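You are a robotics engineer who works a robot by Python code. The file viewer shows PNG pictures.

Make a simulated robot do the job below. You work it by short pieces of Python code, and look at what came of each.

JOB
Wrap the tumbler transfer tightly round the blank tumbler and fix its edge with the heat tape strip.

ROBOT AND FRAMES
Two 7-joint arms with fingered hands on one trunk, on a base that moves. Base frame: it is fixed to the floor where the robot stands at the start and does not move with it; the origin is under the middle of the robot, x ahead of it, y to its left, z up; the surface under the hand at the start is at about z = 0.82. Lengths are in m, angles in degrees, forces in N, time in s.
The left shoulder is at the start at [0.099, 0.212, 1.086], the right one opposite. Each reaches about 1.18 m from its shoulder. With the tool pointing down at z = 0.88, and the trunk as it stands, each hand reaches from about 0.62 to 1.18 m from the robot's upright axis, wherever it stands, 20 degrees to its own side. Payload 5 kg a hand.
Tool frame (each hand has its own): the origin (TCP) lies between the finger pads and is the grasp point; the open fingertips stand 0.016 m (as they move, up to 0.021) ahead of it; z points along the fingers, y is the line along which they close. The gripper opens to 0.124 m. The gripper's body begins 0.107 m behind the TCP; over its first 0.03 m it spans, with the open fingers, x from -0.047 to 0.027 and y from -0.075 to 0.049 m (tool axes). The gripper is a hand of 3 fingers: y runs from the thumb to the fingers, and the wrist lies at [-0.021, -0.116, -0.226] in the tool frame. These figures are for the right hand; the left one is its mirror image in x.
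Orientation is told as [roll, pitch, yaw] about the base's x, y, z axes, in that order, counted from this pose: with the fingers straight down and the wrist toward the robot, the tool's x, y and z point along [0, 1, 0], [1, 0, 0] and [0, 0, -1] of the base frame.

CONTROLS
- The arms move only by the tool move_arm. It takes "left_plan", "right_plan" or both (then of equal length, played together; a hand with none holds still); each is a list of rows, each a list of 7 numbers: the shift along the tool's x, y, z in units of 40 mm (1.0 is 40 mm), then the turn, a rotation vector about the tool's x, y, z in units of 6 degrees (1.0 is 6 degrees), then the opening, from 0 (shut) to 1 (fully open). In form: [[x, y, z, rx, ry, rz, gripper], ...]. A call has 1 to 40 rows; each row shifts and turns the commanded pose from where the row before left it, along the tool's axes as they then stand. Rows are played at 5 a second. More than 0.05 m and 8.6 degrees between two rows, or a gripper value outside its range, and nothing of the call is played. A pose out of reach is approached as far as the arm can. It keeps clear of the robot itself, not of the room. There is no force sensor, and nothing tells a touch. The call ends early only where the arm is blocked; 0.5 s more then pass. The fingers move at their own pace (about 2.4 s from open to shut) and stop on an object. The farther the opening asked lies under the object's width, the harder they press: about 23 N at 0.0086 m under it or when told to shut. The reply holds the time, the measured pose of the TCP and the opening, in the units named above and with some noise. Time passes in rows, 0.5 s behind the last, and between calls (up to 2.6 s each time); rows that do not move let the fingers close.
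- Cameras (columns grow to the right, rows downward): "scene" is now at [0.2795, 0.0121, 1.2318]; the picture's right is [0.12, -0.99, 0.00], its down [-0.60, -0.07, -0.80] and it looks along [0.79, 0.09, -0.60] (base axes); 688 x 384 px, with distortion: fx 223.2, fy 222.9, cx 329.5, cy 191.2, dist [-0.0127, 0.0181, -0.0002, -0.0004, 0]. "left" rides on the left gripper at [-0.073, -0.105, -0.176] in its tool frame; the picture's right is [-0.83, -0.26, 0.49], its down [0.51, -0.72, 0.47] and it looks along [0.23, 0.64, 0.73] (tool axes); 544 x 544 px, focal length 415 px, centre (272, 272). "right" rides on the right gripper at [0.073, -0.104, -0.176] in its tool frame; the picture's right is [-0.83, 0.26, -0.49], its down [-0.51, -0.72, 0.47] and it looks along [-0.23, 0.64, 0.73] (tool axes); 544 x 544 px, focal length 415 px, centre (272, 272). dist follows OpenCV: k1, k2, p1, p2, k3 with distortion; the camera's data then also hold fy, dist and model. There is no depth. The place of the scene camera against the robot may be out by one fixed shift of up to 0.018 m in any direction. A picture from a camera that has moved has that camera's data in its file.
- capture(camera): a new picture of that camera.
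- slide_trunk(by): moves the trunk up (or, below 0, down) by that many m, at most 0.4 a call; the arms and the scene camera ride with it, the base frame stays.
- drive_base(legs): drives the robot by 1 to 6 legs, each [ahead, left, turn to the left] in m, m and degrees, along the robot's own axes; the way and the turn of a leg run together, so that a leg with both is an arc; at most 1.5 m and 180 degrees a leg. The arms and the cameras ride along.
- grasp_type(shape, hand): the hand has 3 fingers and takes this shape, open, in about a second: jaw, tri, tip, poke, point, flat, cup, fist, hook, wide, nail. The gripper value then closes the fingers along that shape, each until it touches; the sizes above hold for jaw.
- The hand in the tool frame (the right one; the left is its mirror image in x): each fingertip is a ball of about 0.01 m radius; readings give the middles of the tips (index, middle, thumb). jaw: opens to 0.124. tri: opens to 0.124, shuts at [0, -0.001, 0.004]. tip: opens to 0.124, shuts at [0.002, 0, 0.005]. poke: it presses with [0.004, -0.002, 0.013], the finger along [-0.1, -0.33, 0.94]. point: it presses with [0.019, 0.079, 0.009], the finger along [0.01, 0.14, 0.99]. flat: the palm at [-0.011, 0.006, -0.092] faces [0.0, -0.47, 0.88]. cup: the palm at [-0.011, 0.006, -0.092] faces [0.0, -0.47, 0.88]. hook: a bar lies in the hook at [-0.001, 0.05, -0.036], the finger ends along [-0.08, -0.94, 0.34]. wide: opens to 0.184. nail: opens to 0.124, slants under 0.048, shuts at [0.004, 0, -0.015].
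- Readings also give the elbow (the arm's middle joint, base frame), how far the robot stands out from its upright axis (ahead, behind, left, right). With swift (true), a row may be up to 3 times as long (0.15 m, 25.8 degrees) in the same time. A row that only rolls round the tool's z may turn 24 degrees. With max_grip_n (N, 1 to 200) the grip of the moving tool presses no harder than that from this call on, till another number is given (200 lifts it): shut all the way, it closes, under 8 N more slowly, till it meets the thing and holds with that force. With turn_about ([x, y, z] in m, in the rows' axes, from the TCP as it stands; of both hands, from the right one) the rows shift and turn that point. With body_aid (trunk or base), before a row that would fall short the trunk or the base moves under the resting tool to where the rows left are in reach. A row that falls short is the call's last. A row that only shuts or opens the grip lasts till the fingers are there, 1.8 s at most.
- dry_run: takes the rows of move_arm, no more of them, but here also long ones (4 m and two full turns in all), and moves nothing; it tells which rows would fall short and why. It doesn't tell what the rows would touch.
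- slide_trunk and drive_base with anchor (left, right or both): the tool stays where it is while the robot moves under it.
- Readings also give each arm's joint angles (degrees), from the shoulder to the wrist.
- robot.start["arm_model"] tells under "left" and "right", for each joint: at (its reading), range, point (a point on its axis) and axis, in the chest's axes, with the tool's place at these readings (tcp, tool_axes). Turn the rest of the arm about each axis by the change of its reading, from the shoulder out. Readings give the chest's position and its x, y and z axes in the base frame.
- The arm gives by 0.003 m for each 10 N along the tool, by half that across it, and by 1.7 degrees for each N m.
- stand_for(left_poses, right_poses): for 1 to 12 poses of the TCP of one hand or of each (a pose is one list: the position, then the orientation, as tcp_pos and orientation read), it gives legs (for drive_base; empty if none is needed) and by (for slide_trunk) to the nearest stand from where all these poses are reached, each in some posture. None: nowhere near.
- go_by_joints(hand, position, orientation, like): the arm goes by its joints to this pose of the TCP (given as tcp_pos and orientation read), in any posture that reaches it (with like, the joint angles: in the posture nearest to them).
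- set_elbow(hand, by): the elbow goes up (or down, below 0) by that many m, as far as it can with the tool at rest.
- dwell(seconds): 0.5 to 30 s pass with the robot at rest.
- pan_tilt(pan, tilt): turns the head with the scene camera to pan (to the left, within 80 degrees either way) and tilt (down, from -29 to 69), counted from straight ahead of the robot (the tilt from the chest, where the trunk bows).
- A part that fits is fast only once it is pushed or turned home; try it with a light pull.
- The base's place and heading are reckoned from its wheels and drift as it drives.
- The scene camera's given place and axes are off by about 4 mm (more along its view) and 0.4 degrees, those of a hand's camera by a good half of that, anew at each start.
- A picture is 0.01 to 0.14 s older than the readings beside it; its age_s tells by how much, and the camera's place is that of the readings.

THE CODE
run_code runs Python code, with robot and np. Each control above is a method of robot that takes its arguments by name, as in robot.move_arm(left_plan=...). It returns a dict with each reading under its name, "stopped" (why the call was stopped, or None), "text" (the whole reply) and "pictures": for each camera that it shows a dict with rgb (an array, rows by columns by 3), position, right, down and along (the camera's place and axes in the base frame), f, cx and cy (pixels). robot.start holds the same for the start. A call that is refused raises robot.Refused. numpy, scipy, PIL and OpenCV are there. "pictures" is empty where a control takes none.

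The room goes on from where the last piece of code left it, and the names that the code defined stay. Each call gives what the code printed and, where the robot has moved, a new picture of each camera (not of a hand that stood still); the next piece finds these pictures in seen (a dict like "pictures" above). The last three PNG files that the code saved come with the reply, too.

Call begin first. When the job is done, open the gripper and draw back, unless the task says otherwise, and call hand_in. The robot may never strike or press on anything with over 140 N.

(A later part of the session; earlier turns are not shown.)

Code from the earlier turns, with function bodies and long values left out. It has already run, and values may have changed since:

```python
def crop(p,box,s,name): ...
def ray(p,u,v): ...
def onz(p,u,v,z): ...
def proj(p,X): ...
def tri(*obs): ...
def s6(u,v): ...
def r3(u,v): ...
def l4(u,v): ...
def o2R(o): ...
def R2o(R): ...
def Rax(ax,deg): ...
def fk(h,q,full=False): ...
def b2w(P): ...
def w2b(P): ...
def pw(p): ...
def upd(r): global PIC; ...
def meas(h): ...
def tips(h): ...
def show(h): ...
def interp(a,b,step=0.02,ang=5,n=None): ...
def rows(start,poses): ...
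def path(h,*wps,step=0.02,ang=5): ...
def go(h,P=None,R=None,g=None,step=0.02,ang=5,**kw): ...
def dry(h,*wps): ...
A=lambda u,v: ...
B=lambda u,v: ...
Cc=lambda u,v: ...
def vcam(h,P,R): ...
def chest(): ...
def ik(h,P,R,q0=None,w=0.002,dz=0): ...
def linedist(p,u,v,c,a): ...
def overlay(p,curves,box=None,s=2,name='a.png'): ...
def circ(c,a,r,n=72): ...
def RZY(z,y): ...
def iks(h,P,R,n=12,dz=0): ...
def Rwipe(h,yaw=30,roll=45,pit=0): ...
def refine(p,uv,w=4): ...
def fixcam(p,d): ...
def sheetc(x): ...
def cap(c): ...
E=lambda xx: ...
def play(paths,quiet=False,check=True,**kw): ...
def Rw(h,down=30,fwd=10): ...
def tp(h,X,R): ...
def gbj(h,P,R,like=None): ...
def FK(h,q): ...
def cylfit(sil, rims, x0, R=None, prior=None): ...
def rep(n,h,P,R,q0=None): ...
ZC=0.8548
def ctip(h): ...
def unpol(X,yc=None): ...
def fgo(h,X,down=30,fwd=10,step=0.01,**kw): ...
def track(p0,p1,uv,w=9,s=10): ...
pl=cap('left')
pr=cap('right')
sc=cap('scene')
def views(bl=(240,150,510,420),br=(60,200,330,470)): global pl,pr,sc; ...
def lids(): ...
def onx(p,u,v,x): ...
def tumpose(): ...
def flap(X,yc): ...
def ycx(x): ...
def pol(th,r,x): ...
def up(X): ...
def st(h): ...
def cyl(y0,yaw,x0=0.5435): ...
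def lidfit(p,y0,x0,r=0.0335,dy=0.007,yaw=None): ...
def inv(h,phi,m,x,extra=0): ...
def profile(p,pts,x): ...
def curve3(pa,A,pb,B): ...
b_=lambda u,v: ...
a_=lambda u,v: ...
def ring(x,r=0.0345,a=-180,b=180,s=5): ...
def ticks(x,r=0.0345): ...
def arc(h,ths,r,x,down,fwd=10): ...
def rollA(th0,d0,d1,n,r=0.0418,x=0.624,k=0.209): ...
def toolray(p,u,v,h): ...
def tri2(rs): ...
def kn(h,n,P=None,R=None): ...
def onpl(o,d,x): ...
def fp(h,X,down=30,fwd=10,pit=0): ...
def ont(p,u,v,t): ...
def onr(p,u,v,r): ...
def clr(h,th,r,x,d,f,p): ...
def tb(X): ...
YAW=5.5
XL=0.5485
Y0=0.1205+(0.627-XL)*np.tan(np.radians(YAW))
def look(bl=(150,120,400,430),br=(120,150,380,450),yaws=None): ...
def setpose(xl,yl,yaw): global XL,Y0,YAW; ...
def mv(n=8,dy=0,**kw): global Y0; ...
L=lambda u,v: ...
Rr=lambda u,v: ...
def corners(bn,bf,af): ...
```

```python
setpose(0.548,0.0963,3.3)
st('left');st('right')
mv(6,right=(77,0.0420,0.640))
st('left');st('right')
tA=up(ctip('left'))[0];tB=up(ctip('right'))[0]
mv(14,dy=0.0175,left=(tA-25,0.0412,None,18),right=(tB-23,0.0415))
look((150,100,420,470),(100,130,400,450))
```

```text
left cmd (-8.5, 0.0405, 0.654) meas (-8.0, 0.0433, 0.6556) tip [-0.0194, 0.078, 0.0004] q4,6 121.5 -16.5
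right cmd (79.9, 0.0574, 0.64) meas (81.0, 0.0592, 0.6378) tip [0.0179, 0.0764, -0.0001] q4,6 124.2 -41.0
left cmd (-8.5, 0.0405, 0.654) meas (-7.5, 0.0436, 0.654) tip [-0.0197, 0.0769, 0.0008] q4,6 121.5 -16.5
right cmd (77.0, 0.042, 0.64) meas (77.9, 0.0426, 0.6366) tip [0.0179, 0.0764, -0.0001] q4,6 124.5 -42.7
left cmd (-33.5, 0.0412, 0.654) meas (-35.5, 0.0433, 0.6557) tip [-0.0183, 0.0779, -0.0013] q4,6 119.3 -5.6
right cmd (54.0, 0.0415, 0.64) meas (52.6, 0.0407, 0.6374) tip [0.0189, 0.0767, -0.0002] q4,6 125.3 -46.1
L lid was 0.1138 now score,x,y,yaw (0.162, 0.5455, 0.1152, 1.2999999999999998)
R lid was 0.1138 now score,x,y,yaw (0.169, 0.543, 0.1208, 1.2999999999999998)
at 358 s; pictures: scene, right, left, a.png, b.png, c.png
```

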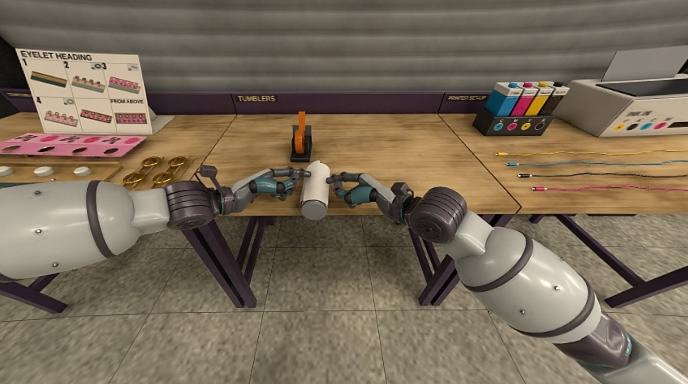

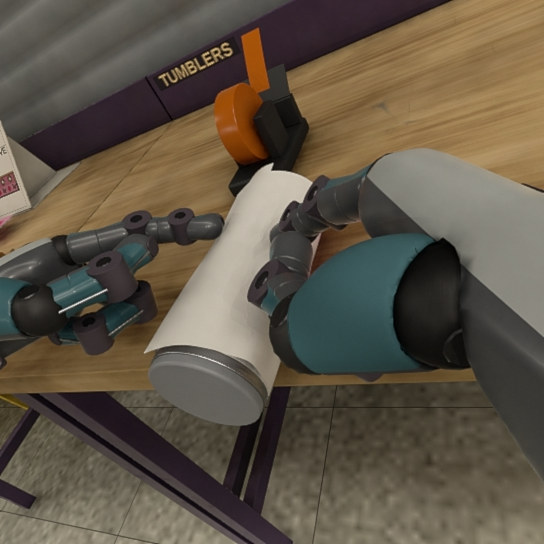

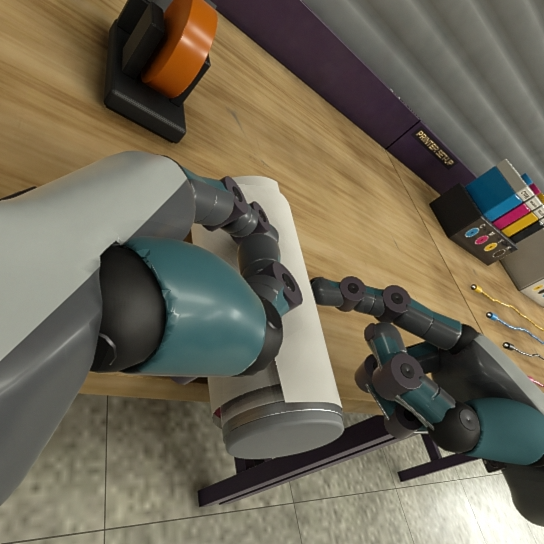

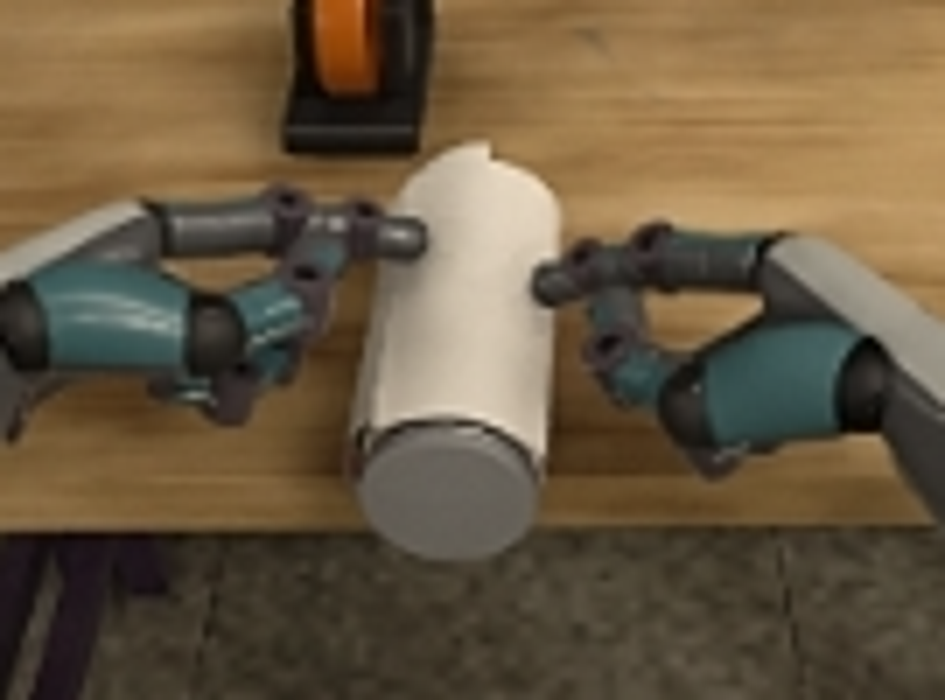

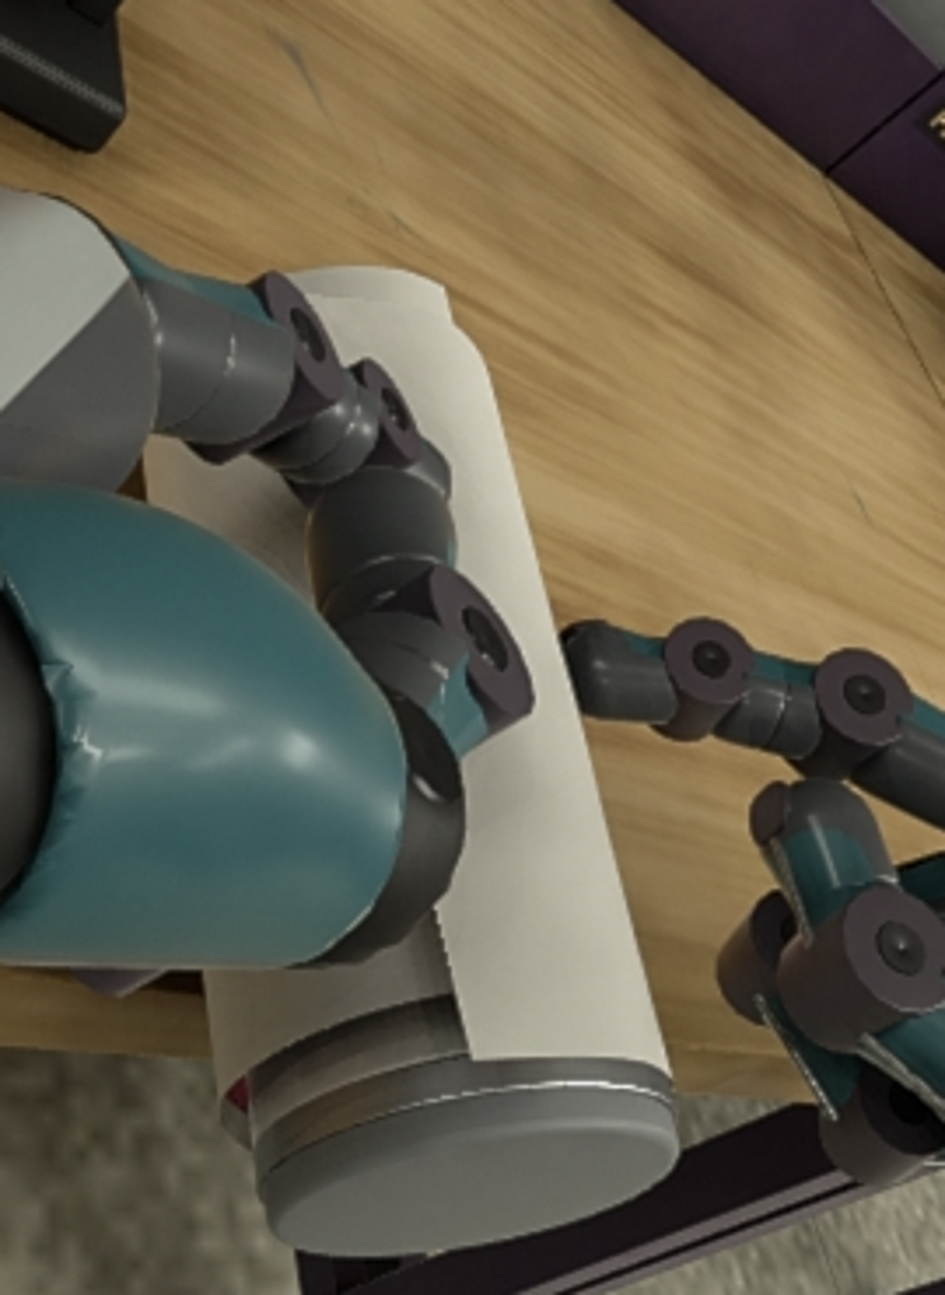

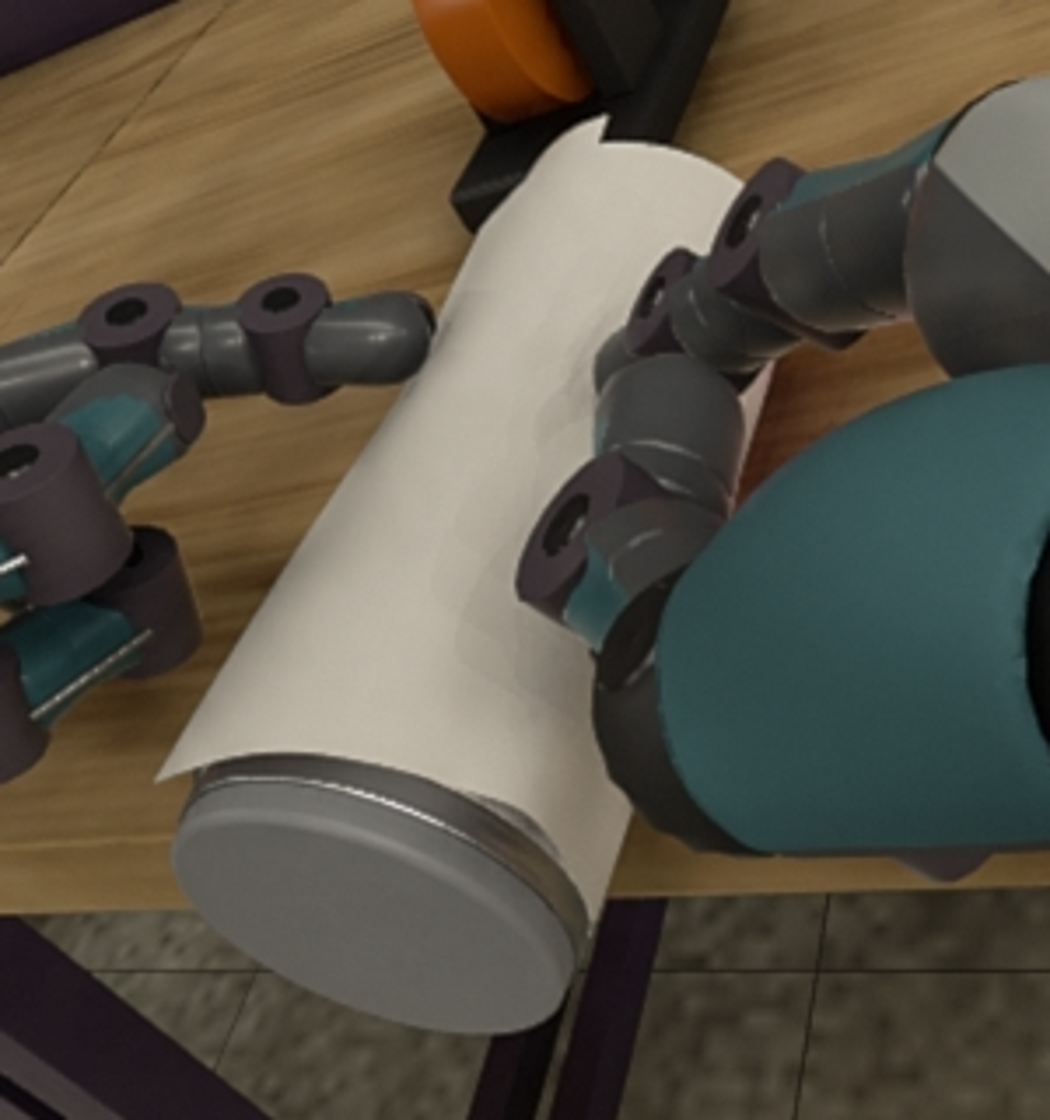

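```python
def posefit(y0,x0,yaws,dy=0.008):
    out=[]
    for p in (pl,pr):
        b=max([(lambda f:(f[2],f[0],f[1],yw))(lidfit(p,y0,x0,dy=dy,yaw=yw)) for yw in yaws]);out.append(b)
    print('L',out[0],'R',out[1]);return out
posefit(0.12,0.544,[-8,-6,-4,-2,0])
def ov(name_sc='a.png'):
    C=cyl(ycx(XL),YAW,XL);u=proj(sc,np.array([[0.63,Y0,ZC]]))[0]
    overlay(sc,C,(int(u[0])-45,145,int(u[0])+45,230),9,'a.png');overlay(pl,C,(170,130,400,470),3,'b.png');overlay(pr,C,(130,140,400,450),3,'c.png')
setpose(0.544,0.1225,-4);ov();st('left');st('right')
```

```text
L (0.206, 0.546, 0.122, -2) R (0.167, 0.543, 0.122, 0)
left cmd (-39.0, 0.0442, 0.654) meas (-40.8, 0.0466, 0.6557) tip [-0.0183, 0.0779, -0.0013] q4,6 119.3 -5.6
right cmd (51.1, 0.0389, 0.64) meas (49.9, 0.0384, 0.6374) tip [0.0189, 0.0767, -0.0002] q4,6 125.3 -46.1
at 358 s; pictures: a.png, b.png, c.png
```

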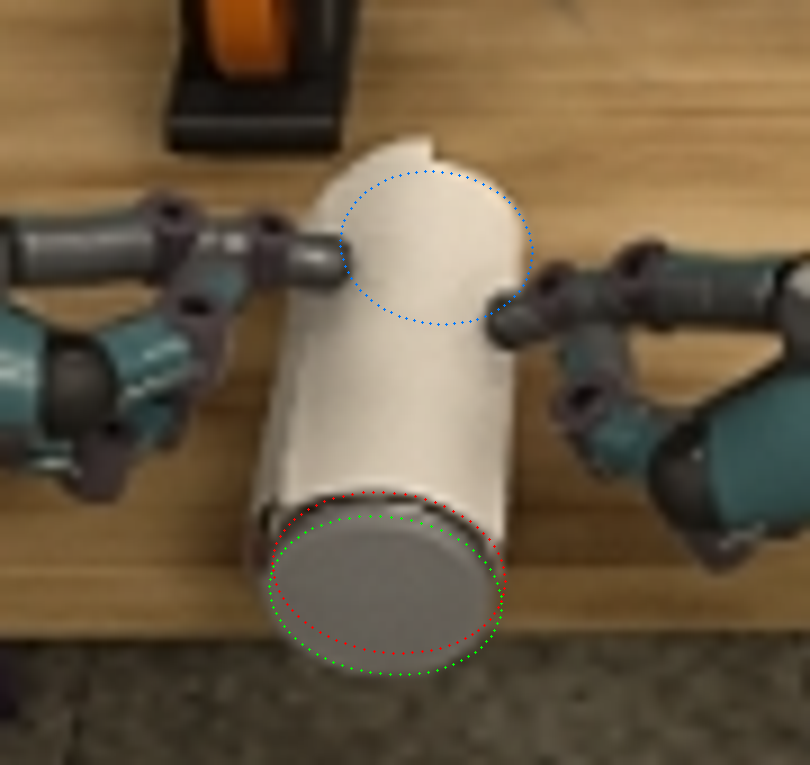

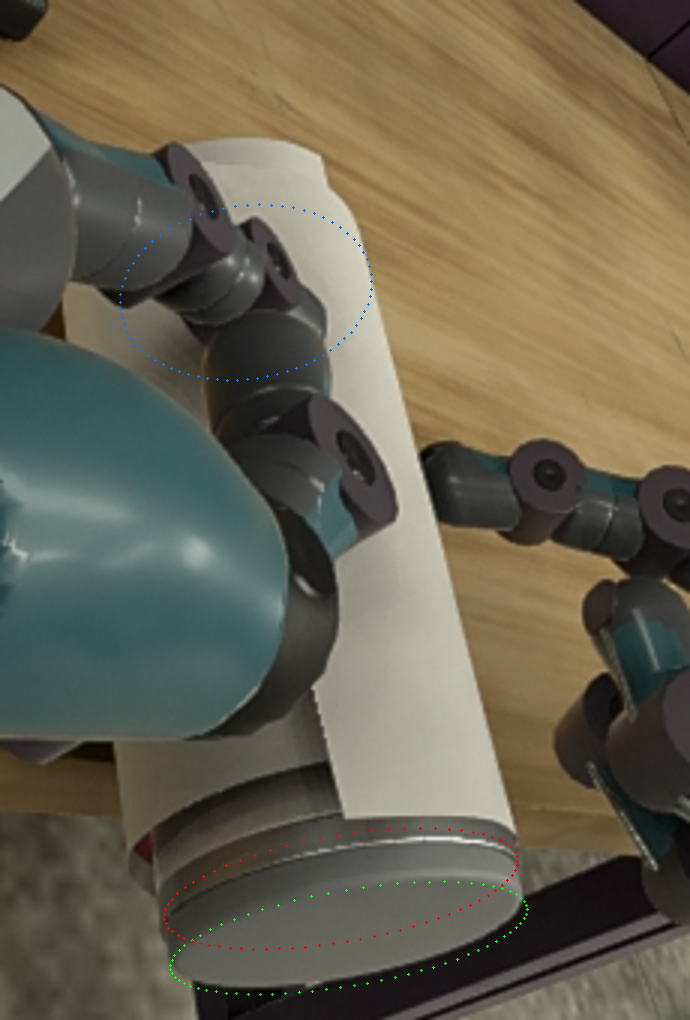

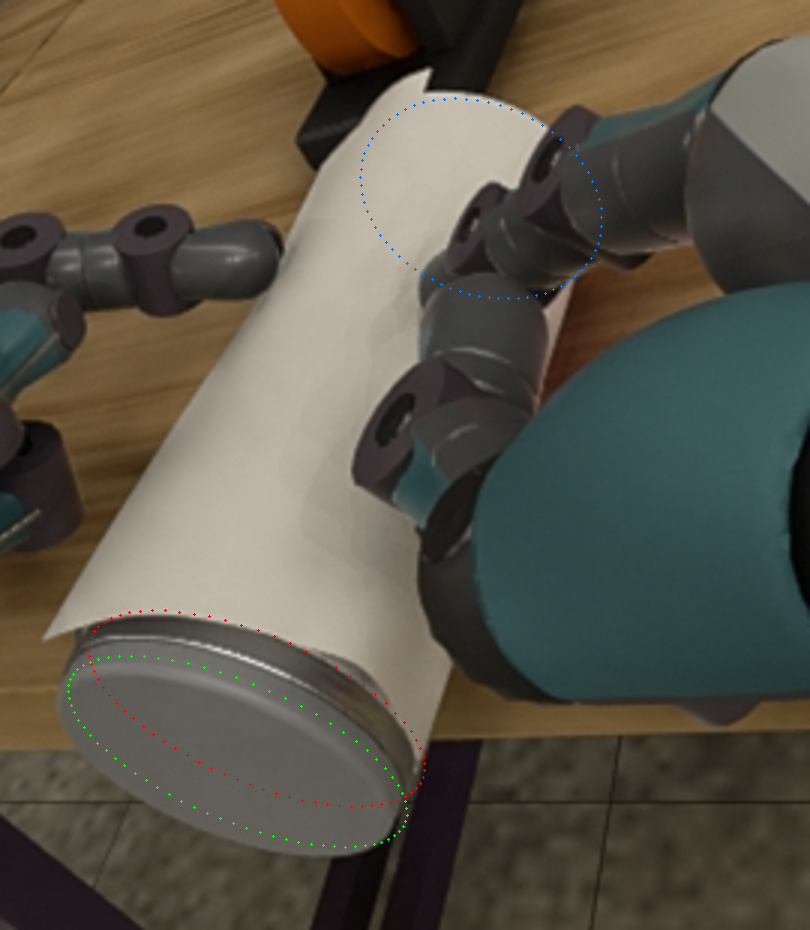

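```python
setpose(0.544,0.122,-2.2)
L=lambda u,v:(pl,150+u/3.5,100+v/3.5);Rr=lambda u,v:(pr,100+u/3.5,130+v/3.5)
X,e=tri(L(473,1060),Rr(157,779));print('Bnear',X,e,tb(X))
X,e=tri(L(444,286),Rr(607,115));print('Afar',X,e,tb(X))
st('left');st('right')
mv(10,left=(-58,0.0418,0.646,22),right=(None,0.0405))
look((150,100,420,470),(100,130,400,450))
```

```text
Bnear [0.5545 0.151  0.8853] [0.0014, 0.0014] th -43.9 r 0.0423 t 0.0094 | flat(B) -49.2 flat(A) -38.6
Afar [0.728  0.1136 0.8903] [0.0021, 0.0021] th 2.2 r 0.0356 t 0.1842 | flat(B) 1.9 flat(A) 2.5
left cmd (-35.9, 0.0424, 0.654) meas (-37.9, 0.0447, 0.6557) tip [-0.0183, 0.0779, -0.0013] q4,6 119.3 -5.6
right cmd (53.3, 0.0409, 0.64) meas (52.1, 0.0403, 0.6374) tip [0.0189, 0.0767, -0.0002] q4,6 125.3 -46.1
left cmd (-58.0, 0.0418, 0.646) meas (-60.9, 0.0435, 0.6472) tip [-0.0185, 0.0774, 0.0003] q4,6 120.2 -6.9
right cmd (53.3, 0.0405, 0.64) meas (52.0, 0.0402, 0.6374) tip [0.0189, 0.0767, -0.0002] q4,6 125.3 -46.0
L lid was 0.122 now score,x,y,yaw (0.095, 0.549, 0.129, -4.2)
R lid was 0.122 now score,x,y,yaw (0.098, 0.5385, 0.121, -4.2)
at 361 s; pictures: scene, right, left, a.png, b.png, c.png
```

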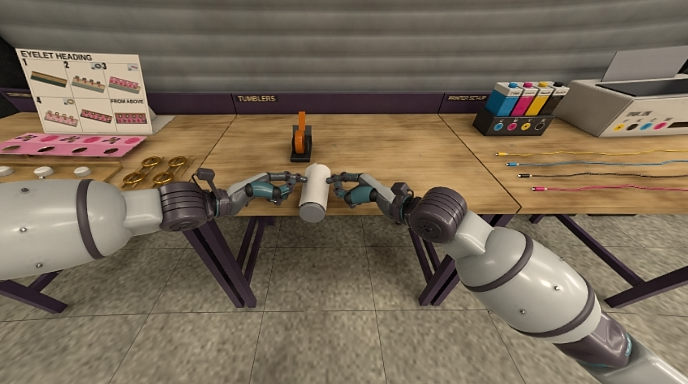

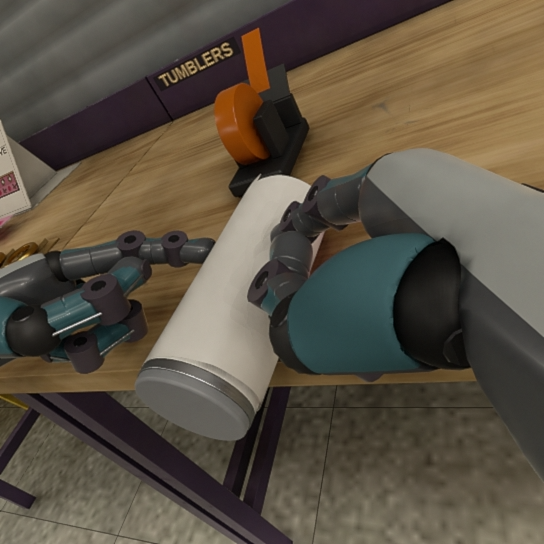

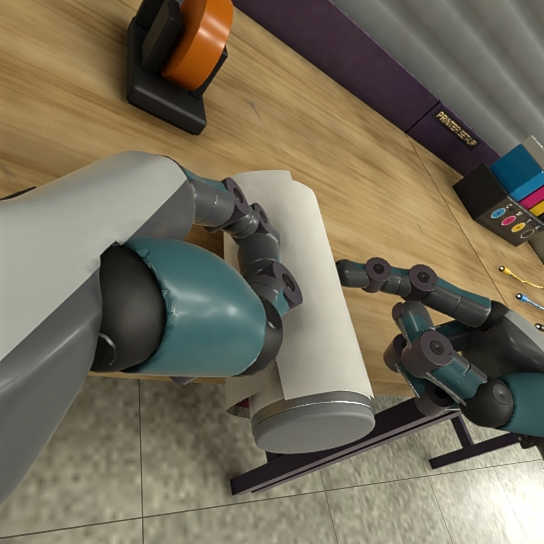

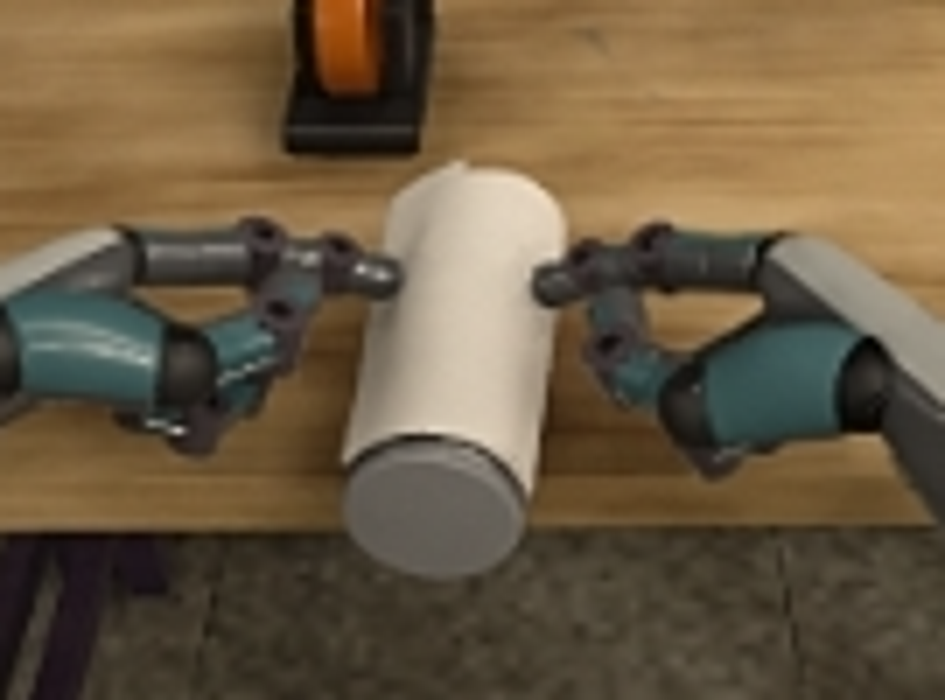

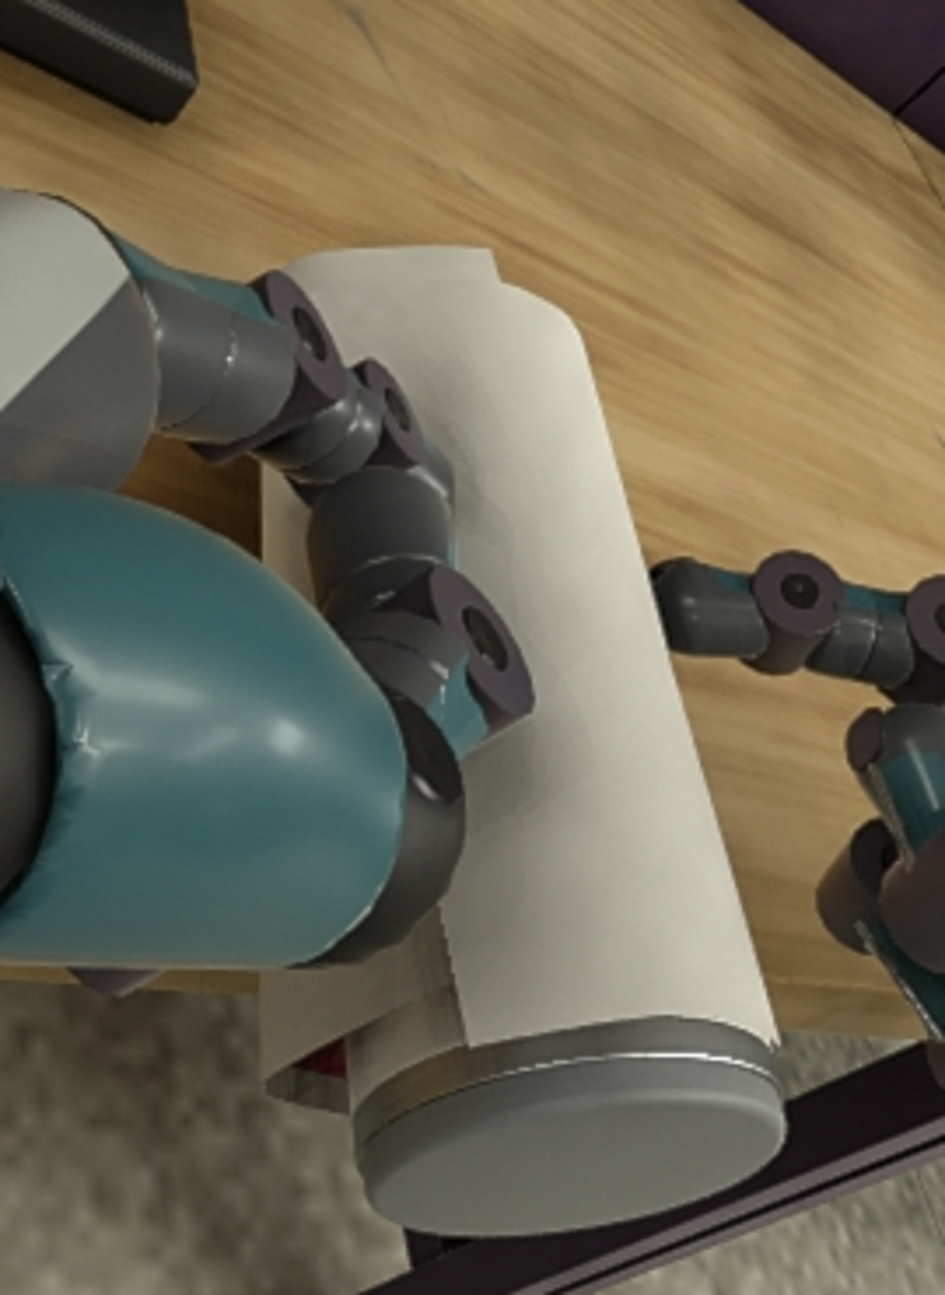

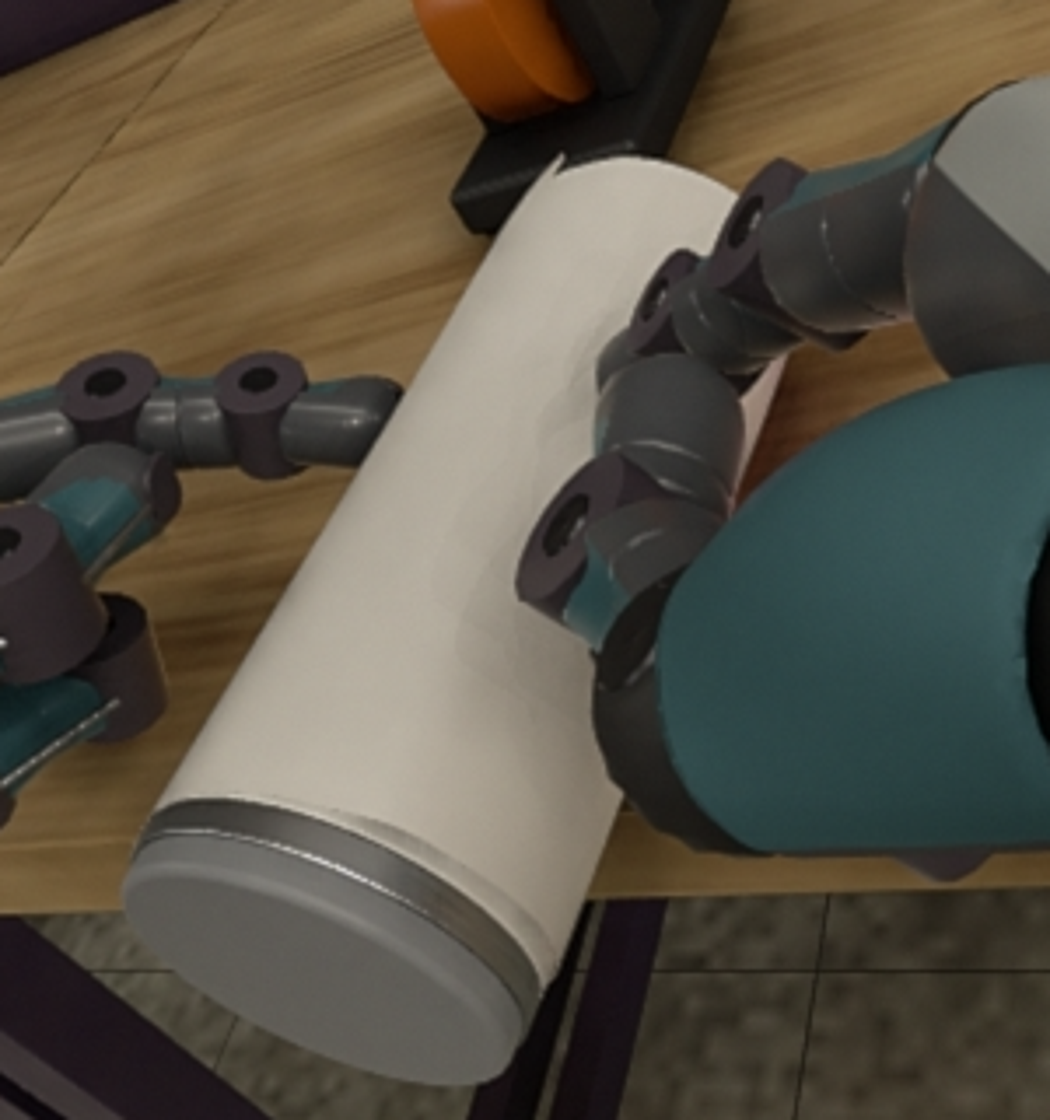

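```python
posefit(0.126,0.535,[-9,-7,-5,-3,-1])
```

```text
L (0.209, 0.5365, 0.1276, -5) R (0.142, 0.533, 0.1212, -1)
at 361 s; pictures: none, as the robot has not moved
```

```python
setpose(0.535,0.1270,-5);ov();st('left');st('right');print(tb(tips('left')[0]),tb(tips('right')[0]))
```

```text
left cmd (-58.6, 0.0425, 0.646) meas (-61.4, 0.0443, 0.6472) tip [-0.0185, 0.0774, 0.0003] q4,6 120.2 -6.9
right cmd (52.9, 0.0401, 0.64) meas (51.7, 0.0399, 0.6374) tip [0.0189, 0.0767, -0.0002] q4,6 125.3 -46.0
th -61.4 r 0.0441 t 0.1093 | flat(B) -68.5 flat(A) -54.2 th 51.6 r 0.0398 t 0.1056 | flat(B) 48.5 flat(A) 54.6
at 361 s; pictures: a.png, b.png, c.png
```

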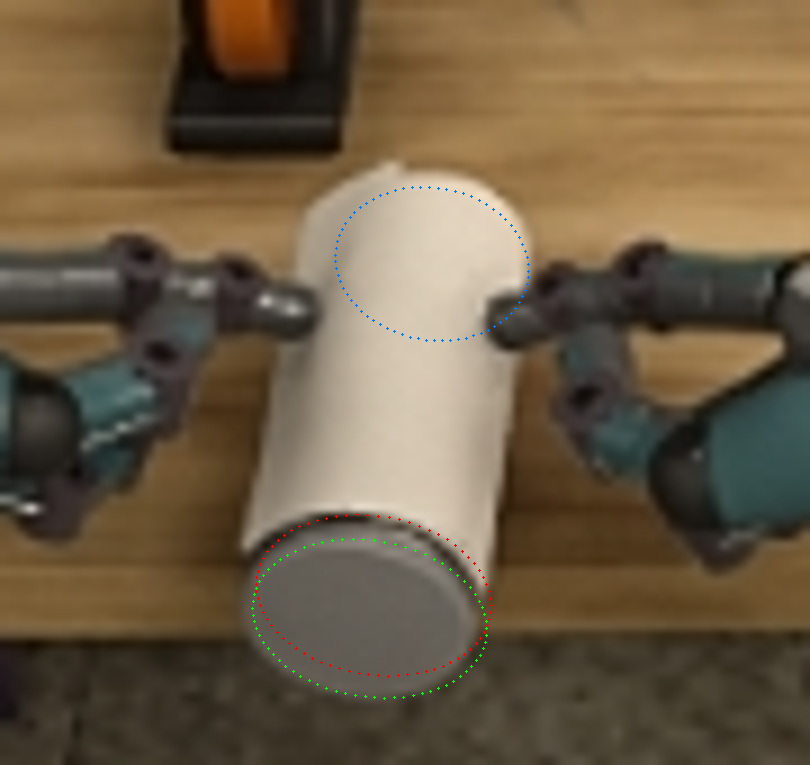

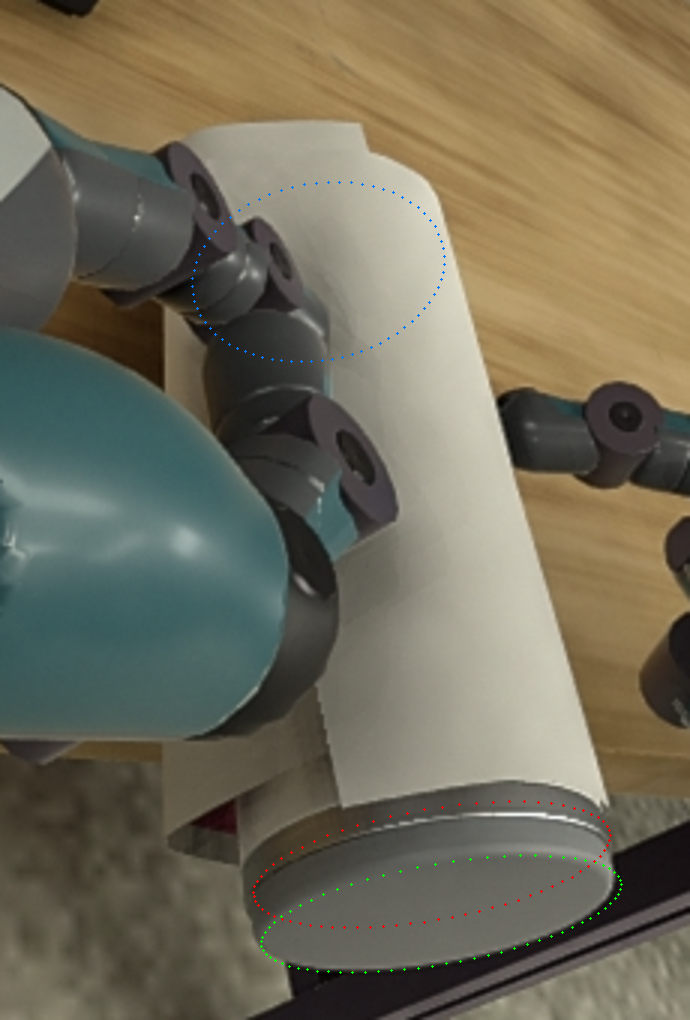

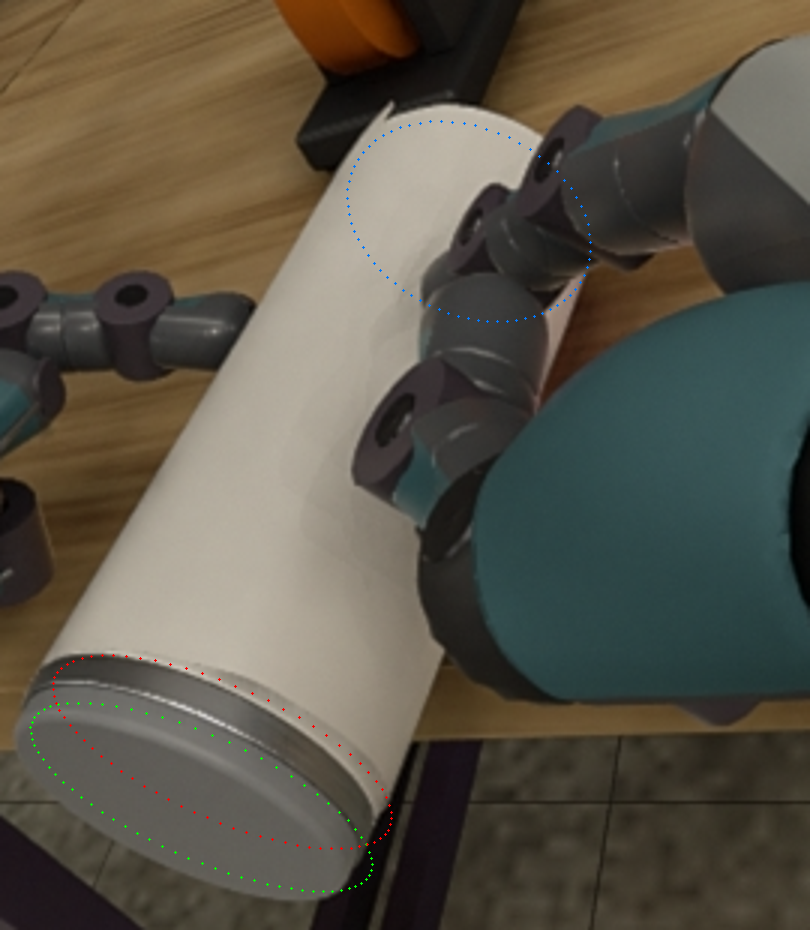

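```python
setpose(0.535,0.1292,-5.4);st('left');st('right')
mv(3,left=(None,0.0455),right=(None,0.042))
mv(7,left=(-73,0.0458))
look((150,100,420,470),(100,130,400,450))
```

```text
left cmd (-57.5, 0.0413, 0.646) meas (-60.6, 0.043, 0.6472) tip [-0.0185, 0.0774, 0.0003] q4,6 120.2 -6.9
right cmd (54.1, 0.0413, 0.64) meas (53.0, 0.0411, 0.6374) tip [0.0189, 0.0767, -0.0002] q4,6 125.3 -46.0
left cmd (-73.0, 0.0458, 0.646) meas (-73.5, 0.0472, 0.6466) tip [-0.019, 0.0769, 0.0001] q4,6 119.5 -5.1
right cmd (54.1, 0.042, 0.64) meas (53.2, 0.0408, 0.6376) tip [0.0189, 0.0767, -0.0002] q4,6 125.3 -46.1
L lid was 0.1292 now score,x,y,yaw (0.218, 0.5365, 0.1274, -3.4000000000000004)
R lid was 0.1292 now score,x,y,yaw (0.153, 0.5335, 0.1282, -3.4000000000000004)
at 364 s; pictures: scene, right, left, a.png, b.png, c.png
```

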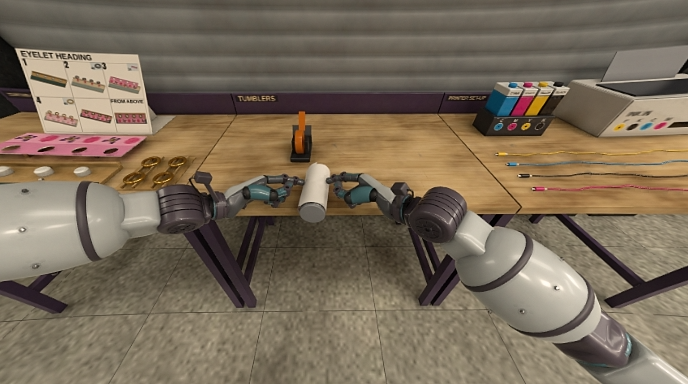

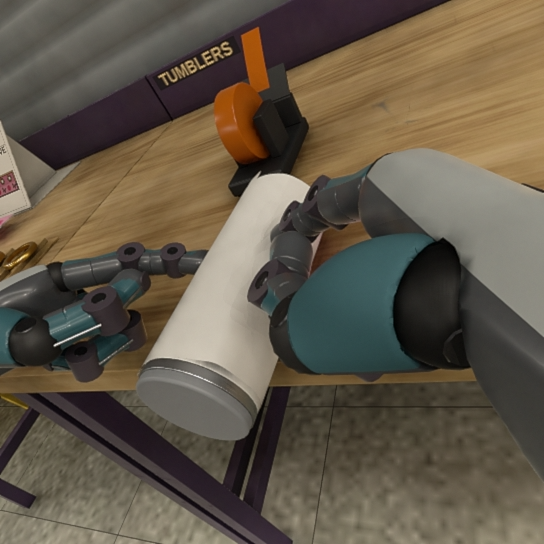

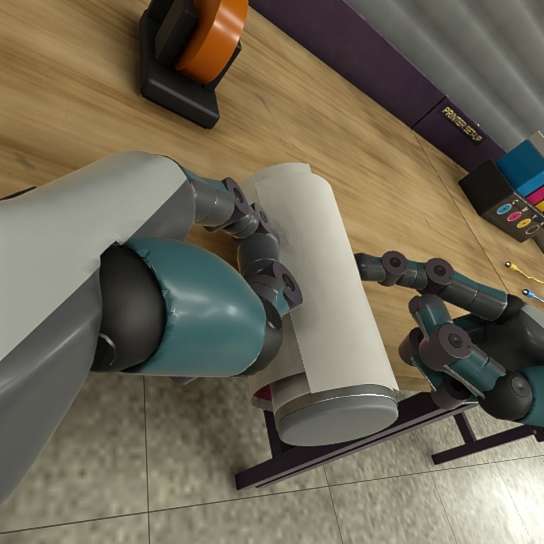

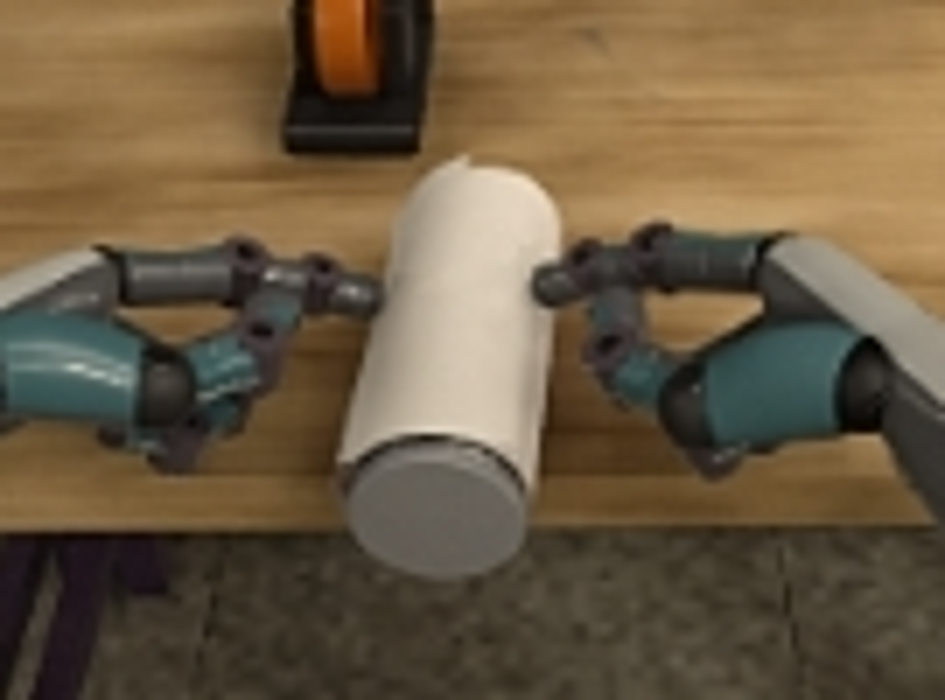

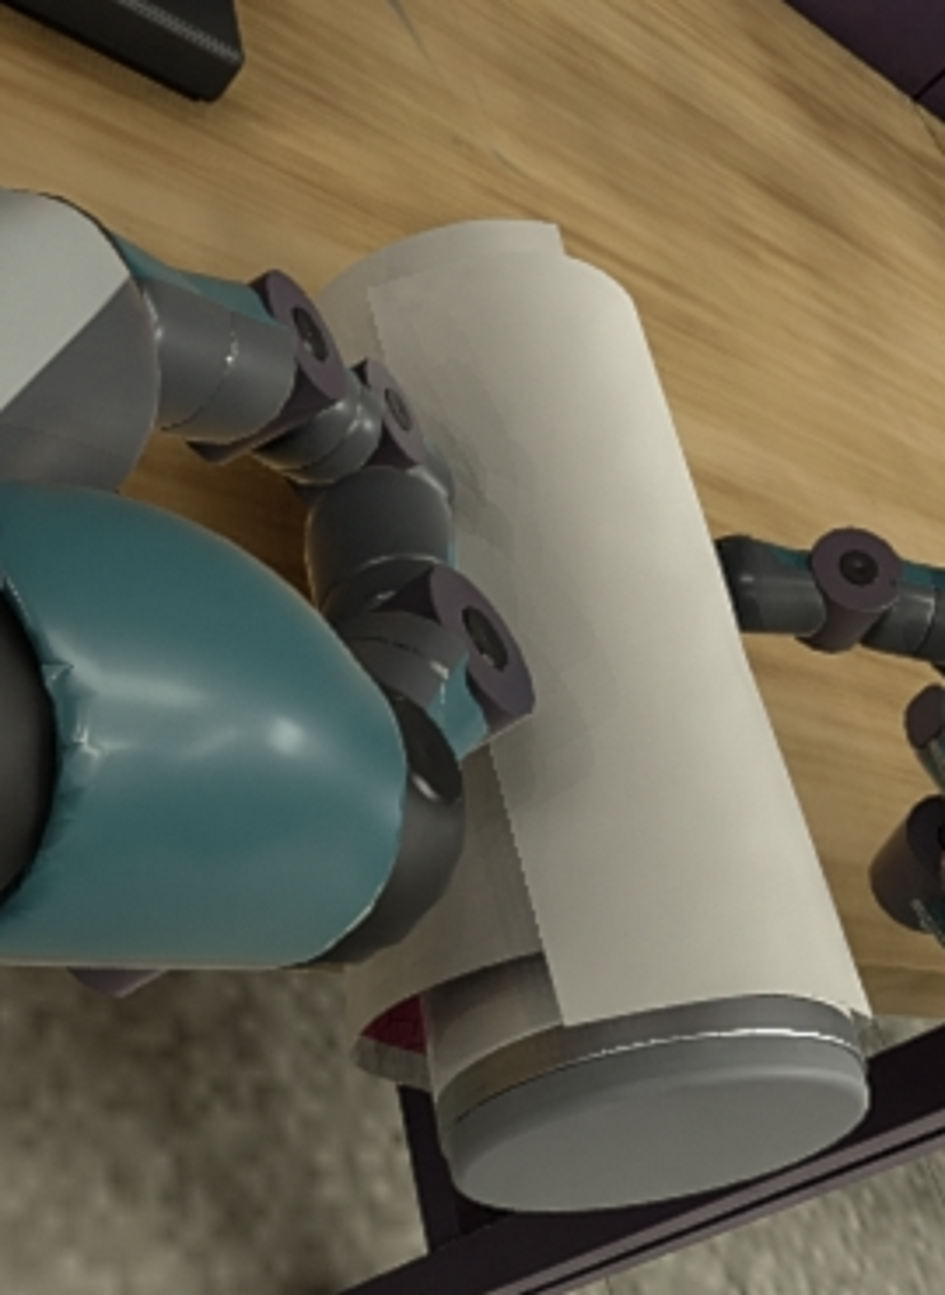

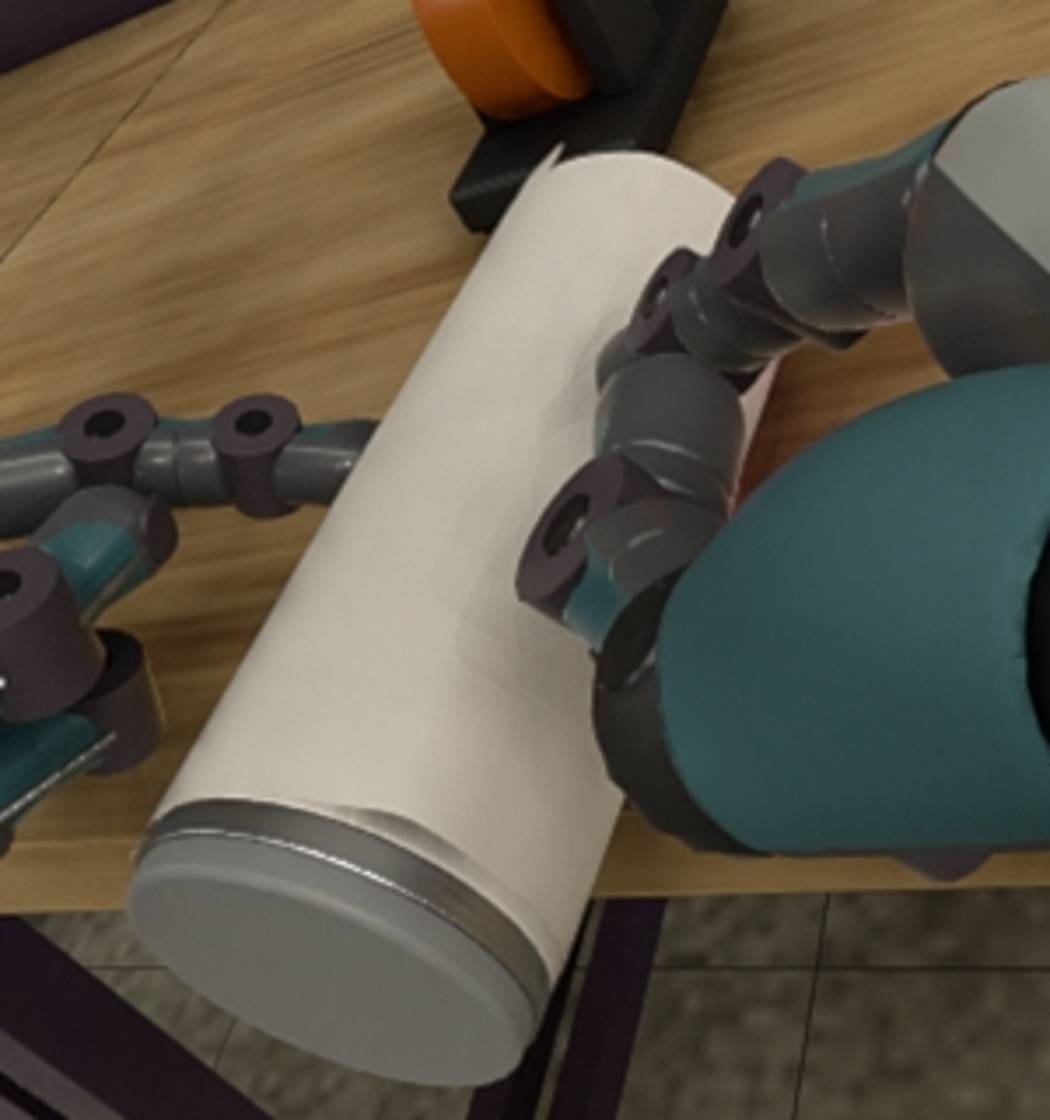

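```python
setpose(0.535,0.1285,-4.4);st('left');st('right')
mv(7,left=(-82,0.0455),right=(63,0.0415))
look((150,100,420,470),(100,130,400,450))
```

```text
left cmd (-72.5, 0.0446, 0.646) meas (-73.1, 0.046, 0.6466) tip [-0.019, 0.0769, 0.0001] q4,6 119.5 -5.1
right cmd (55.0, 0.0429, 0.64) meas (54.1, 0.0417, 0.6376) tip [0.0189, 0.0767, -0.0002] q4,6 125.3 -46.1
left cmd (-82.0, 0.0455, 0.646) meas (-82.0, 0.0465, 0.6449) tip [-0.019, 0.0769, 0.0001] q4,6 119.1 -4.7
right cmd (63.0, 0.0415, 0.64) meas (64.5, 0.041, 0.6391) tip [0.0189, 0.0767, -0.0002] q4,6 124.9 -45.4
L lid was 0.1285 now score,x,y,yaw (0.213, 0.5375, 0.1263, -4.4)
R lid was 0.1285 now score,x,y,yaw (0.132, 0.533, 0.1275, -2.4000000000000004)
at 366 s; pictures: scene, right, left, a.png, b.png, c.png
```

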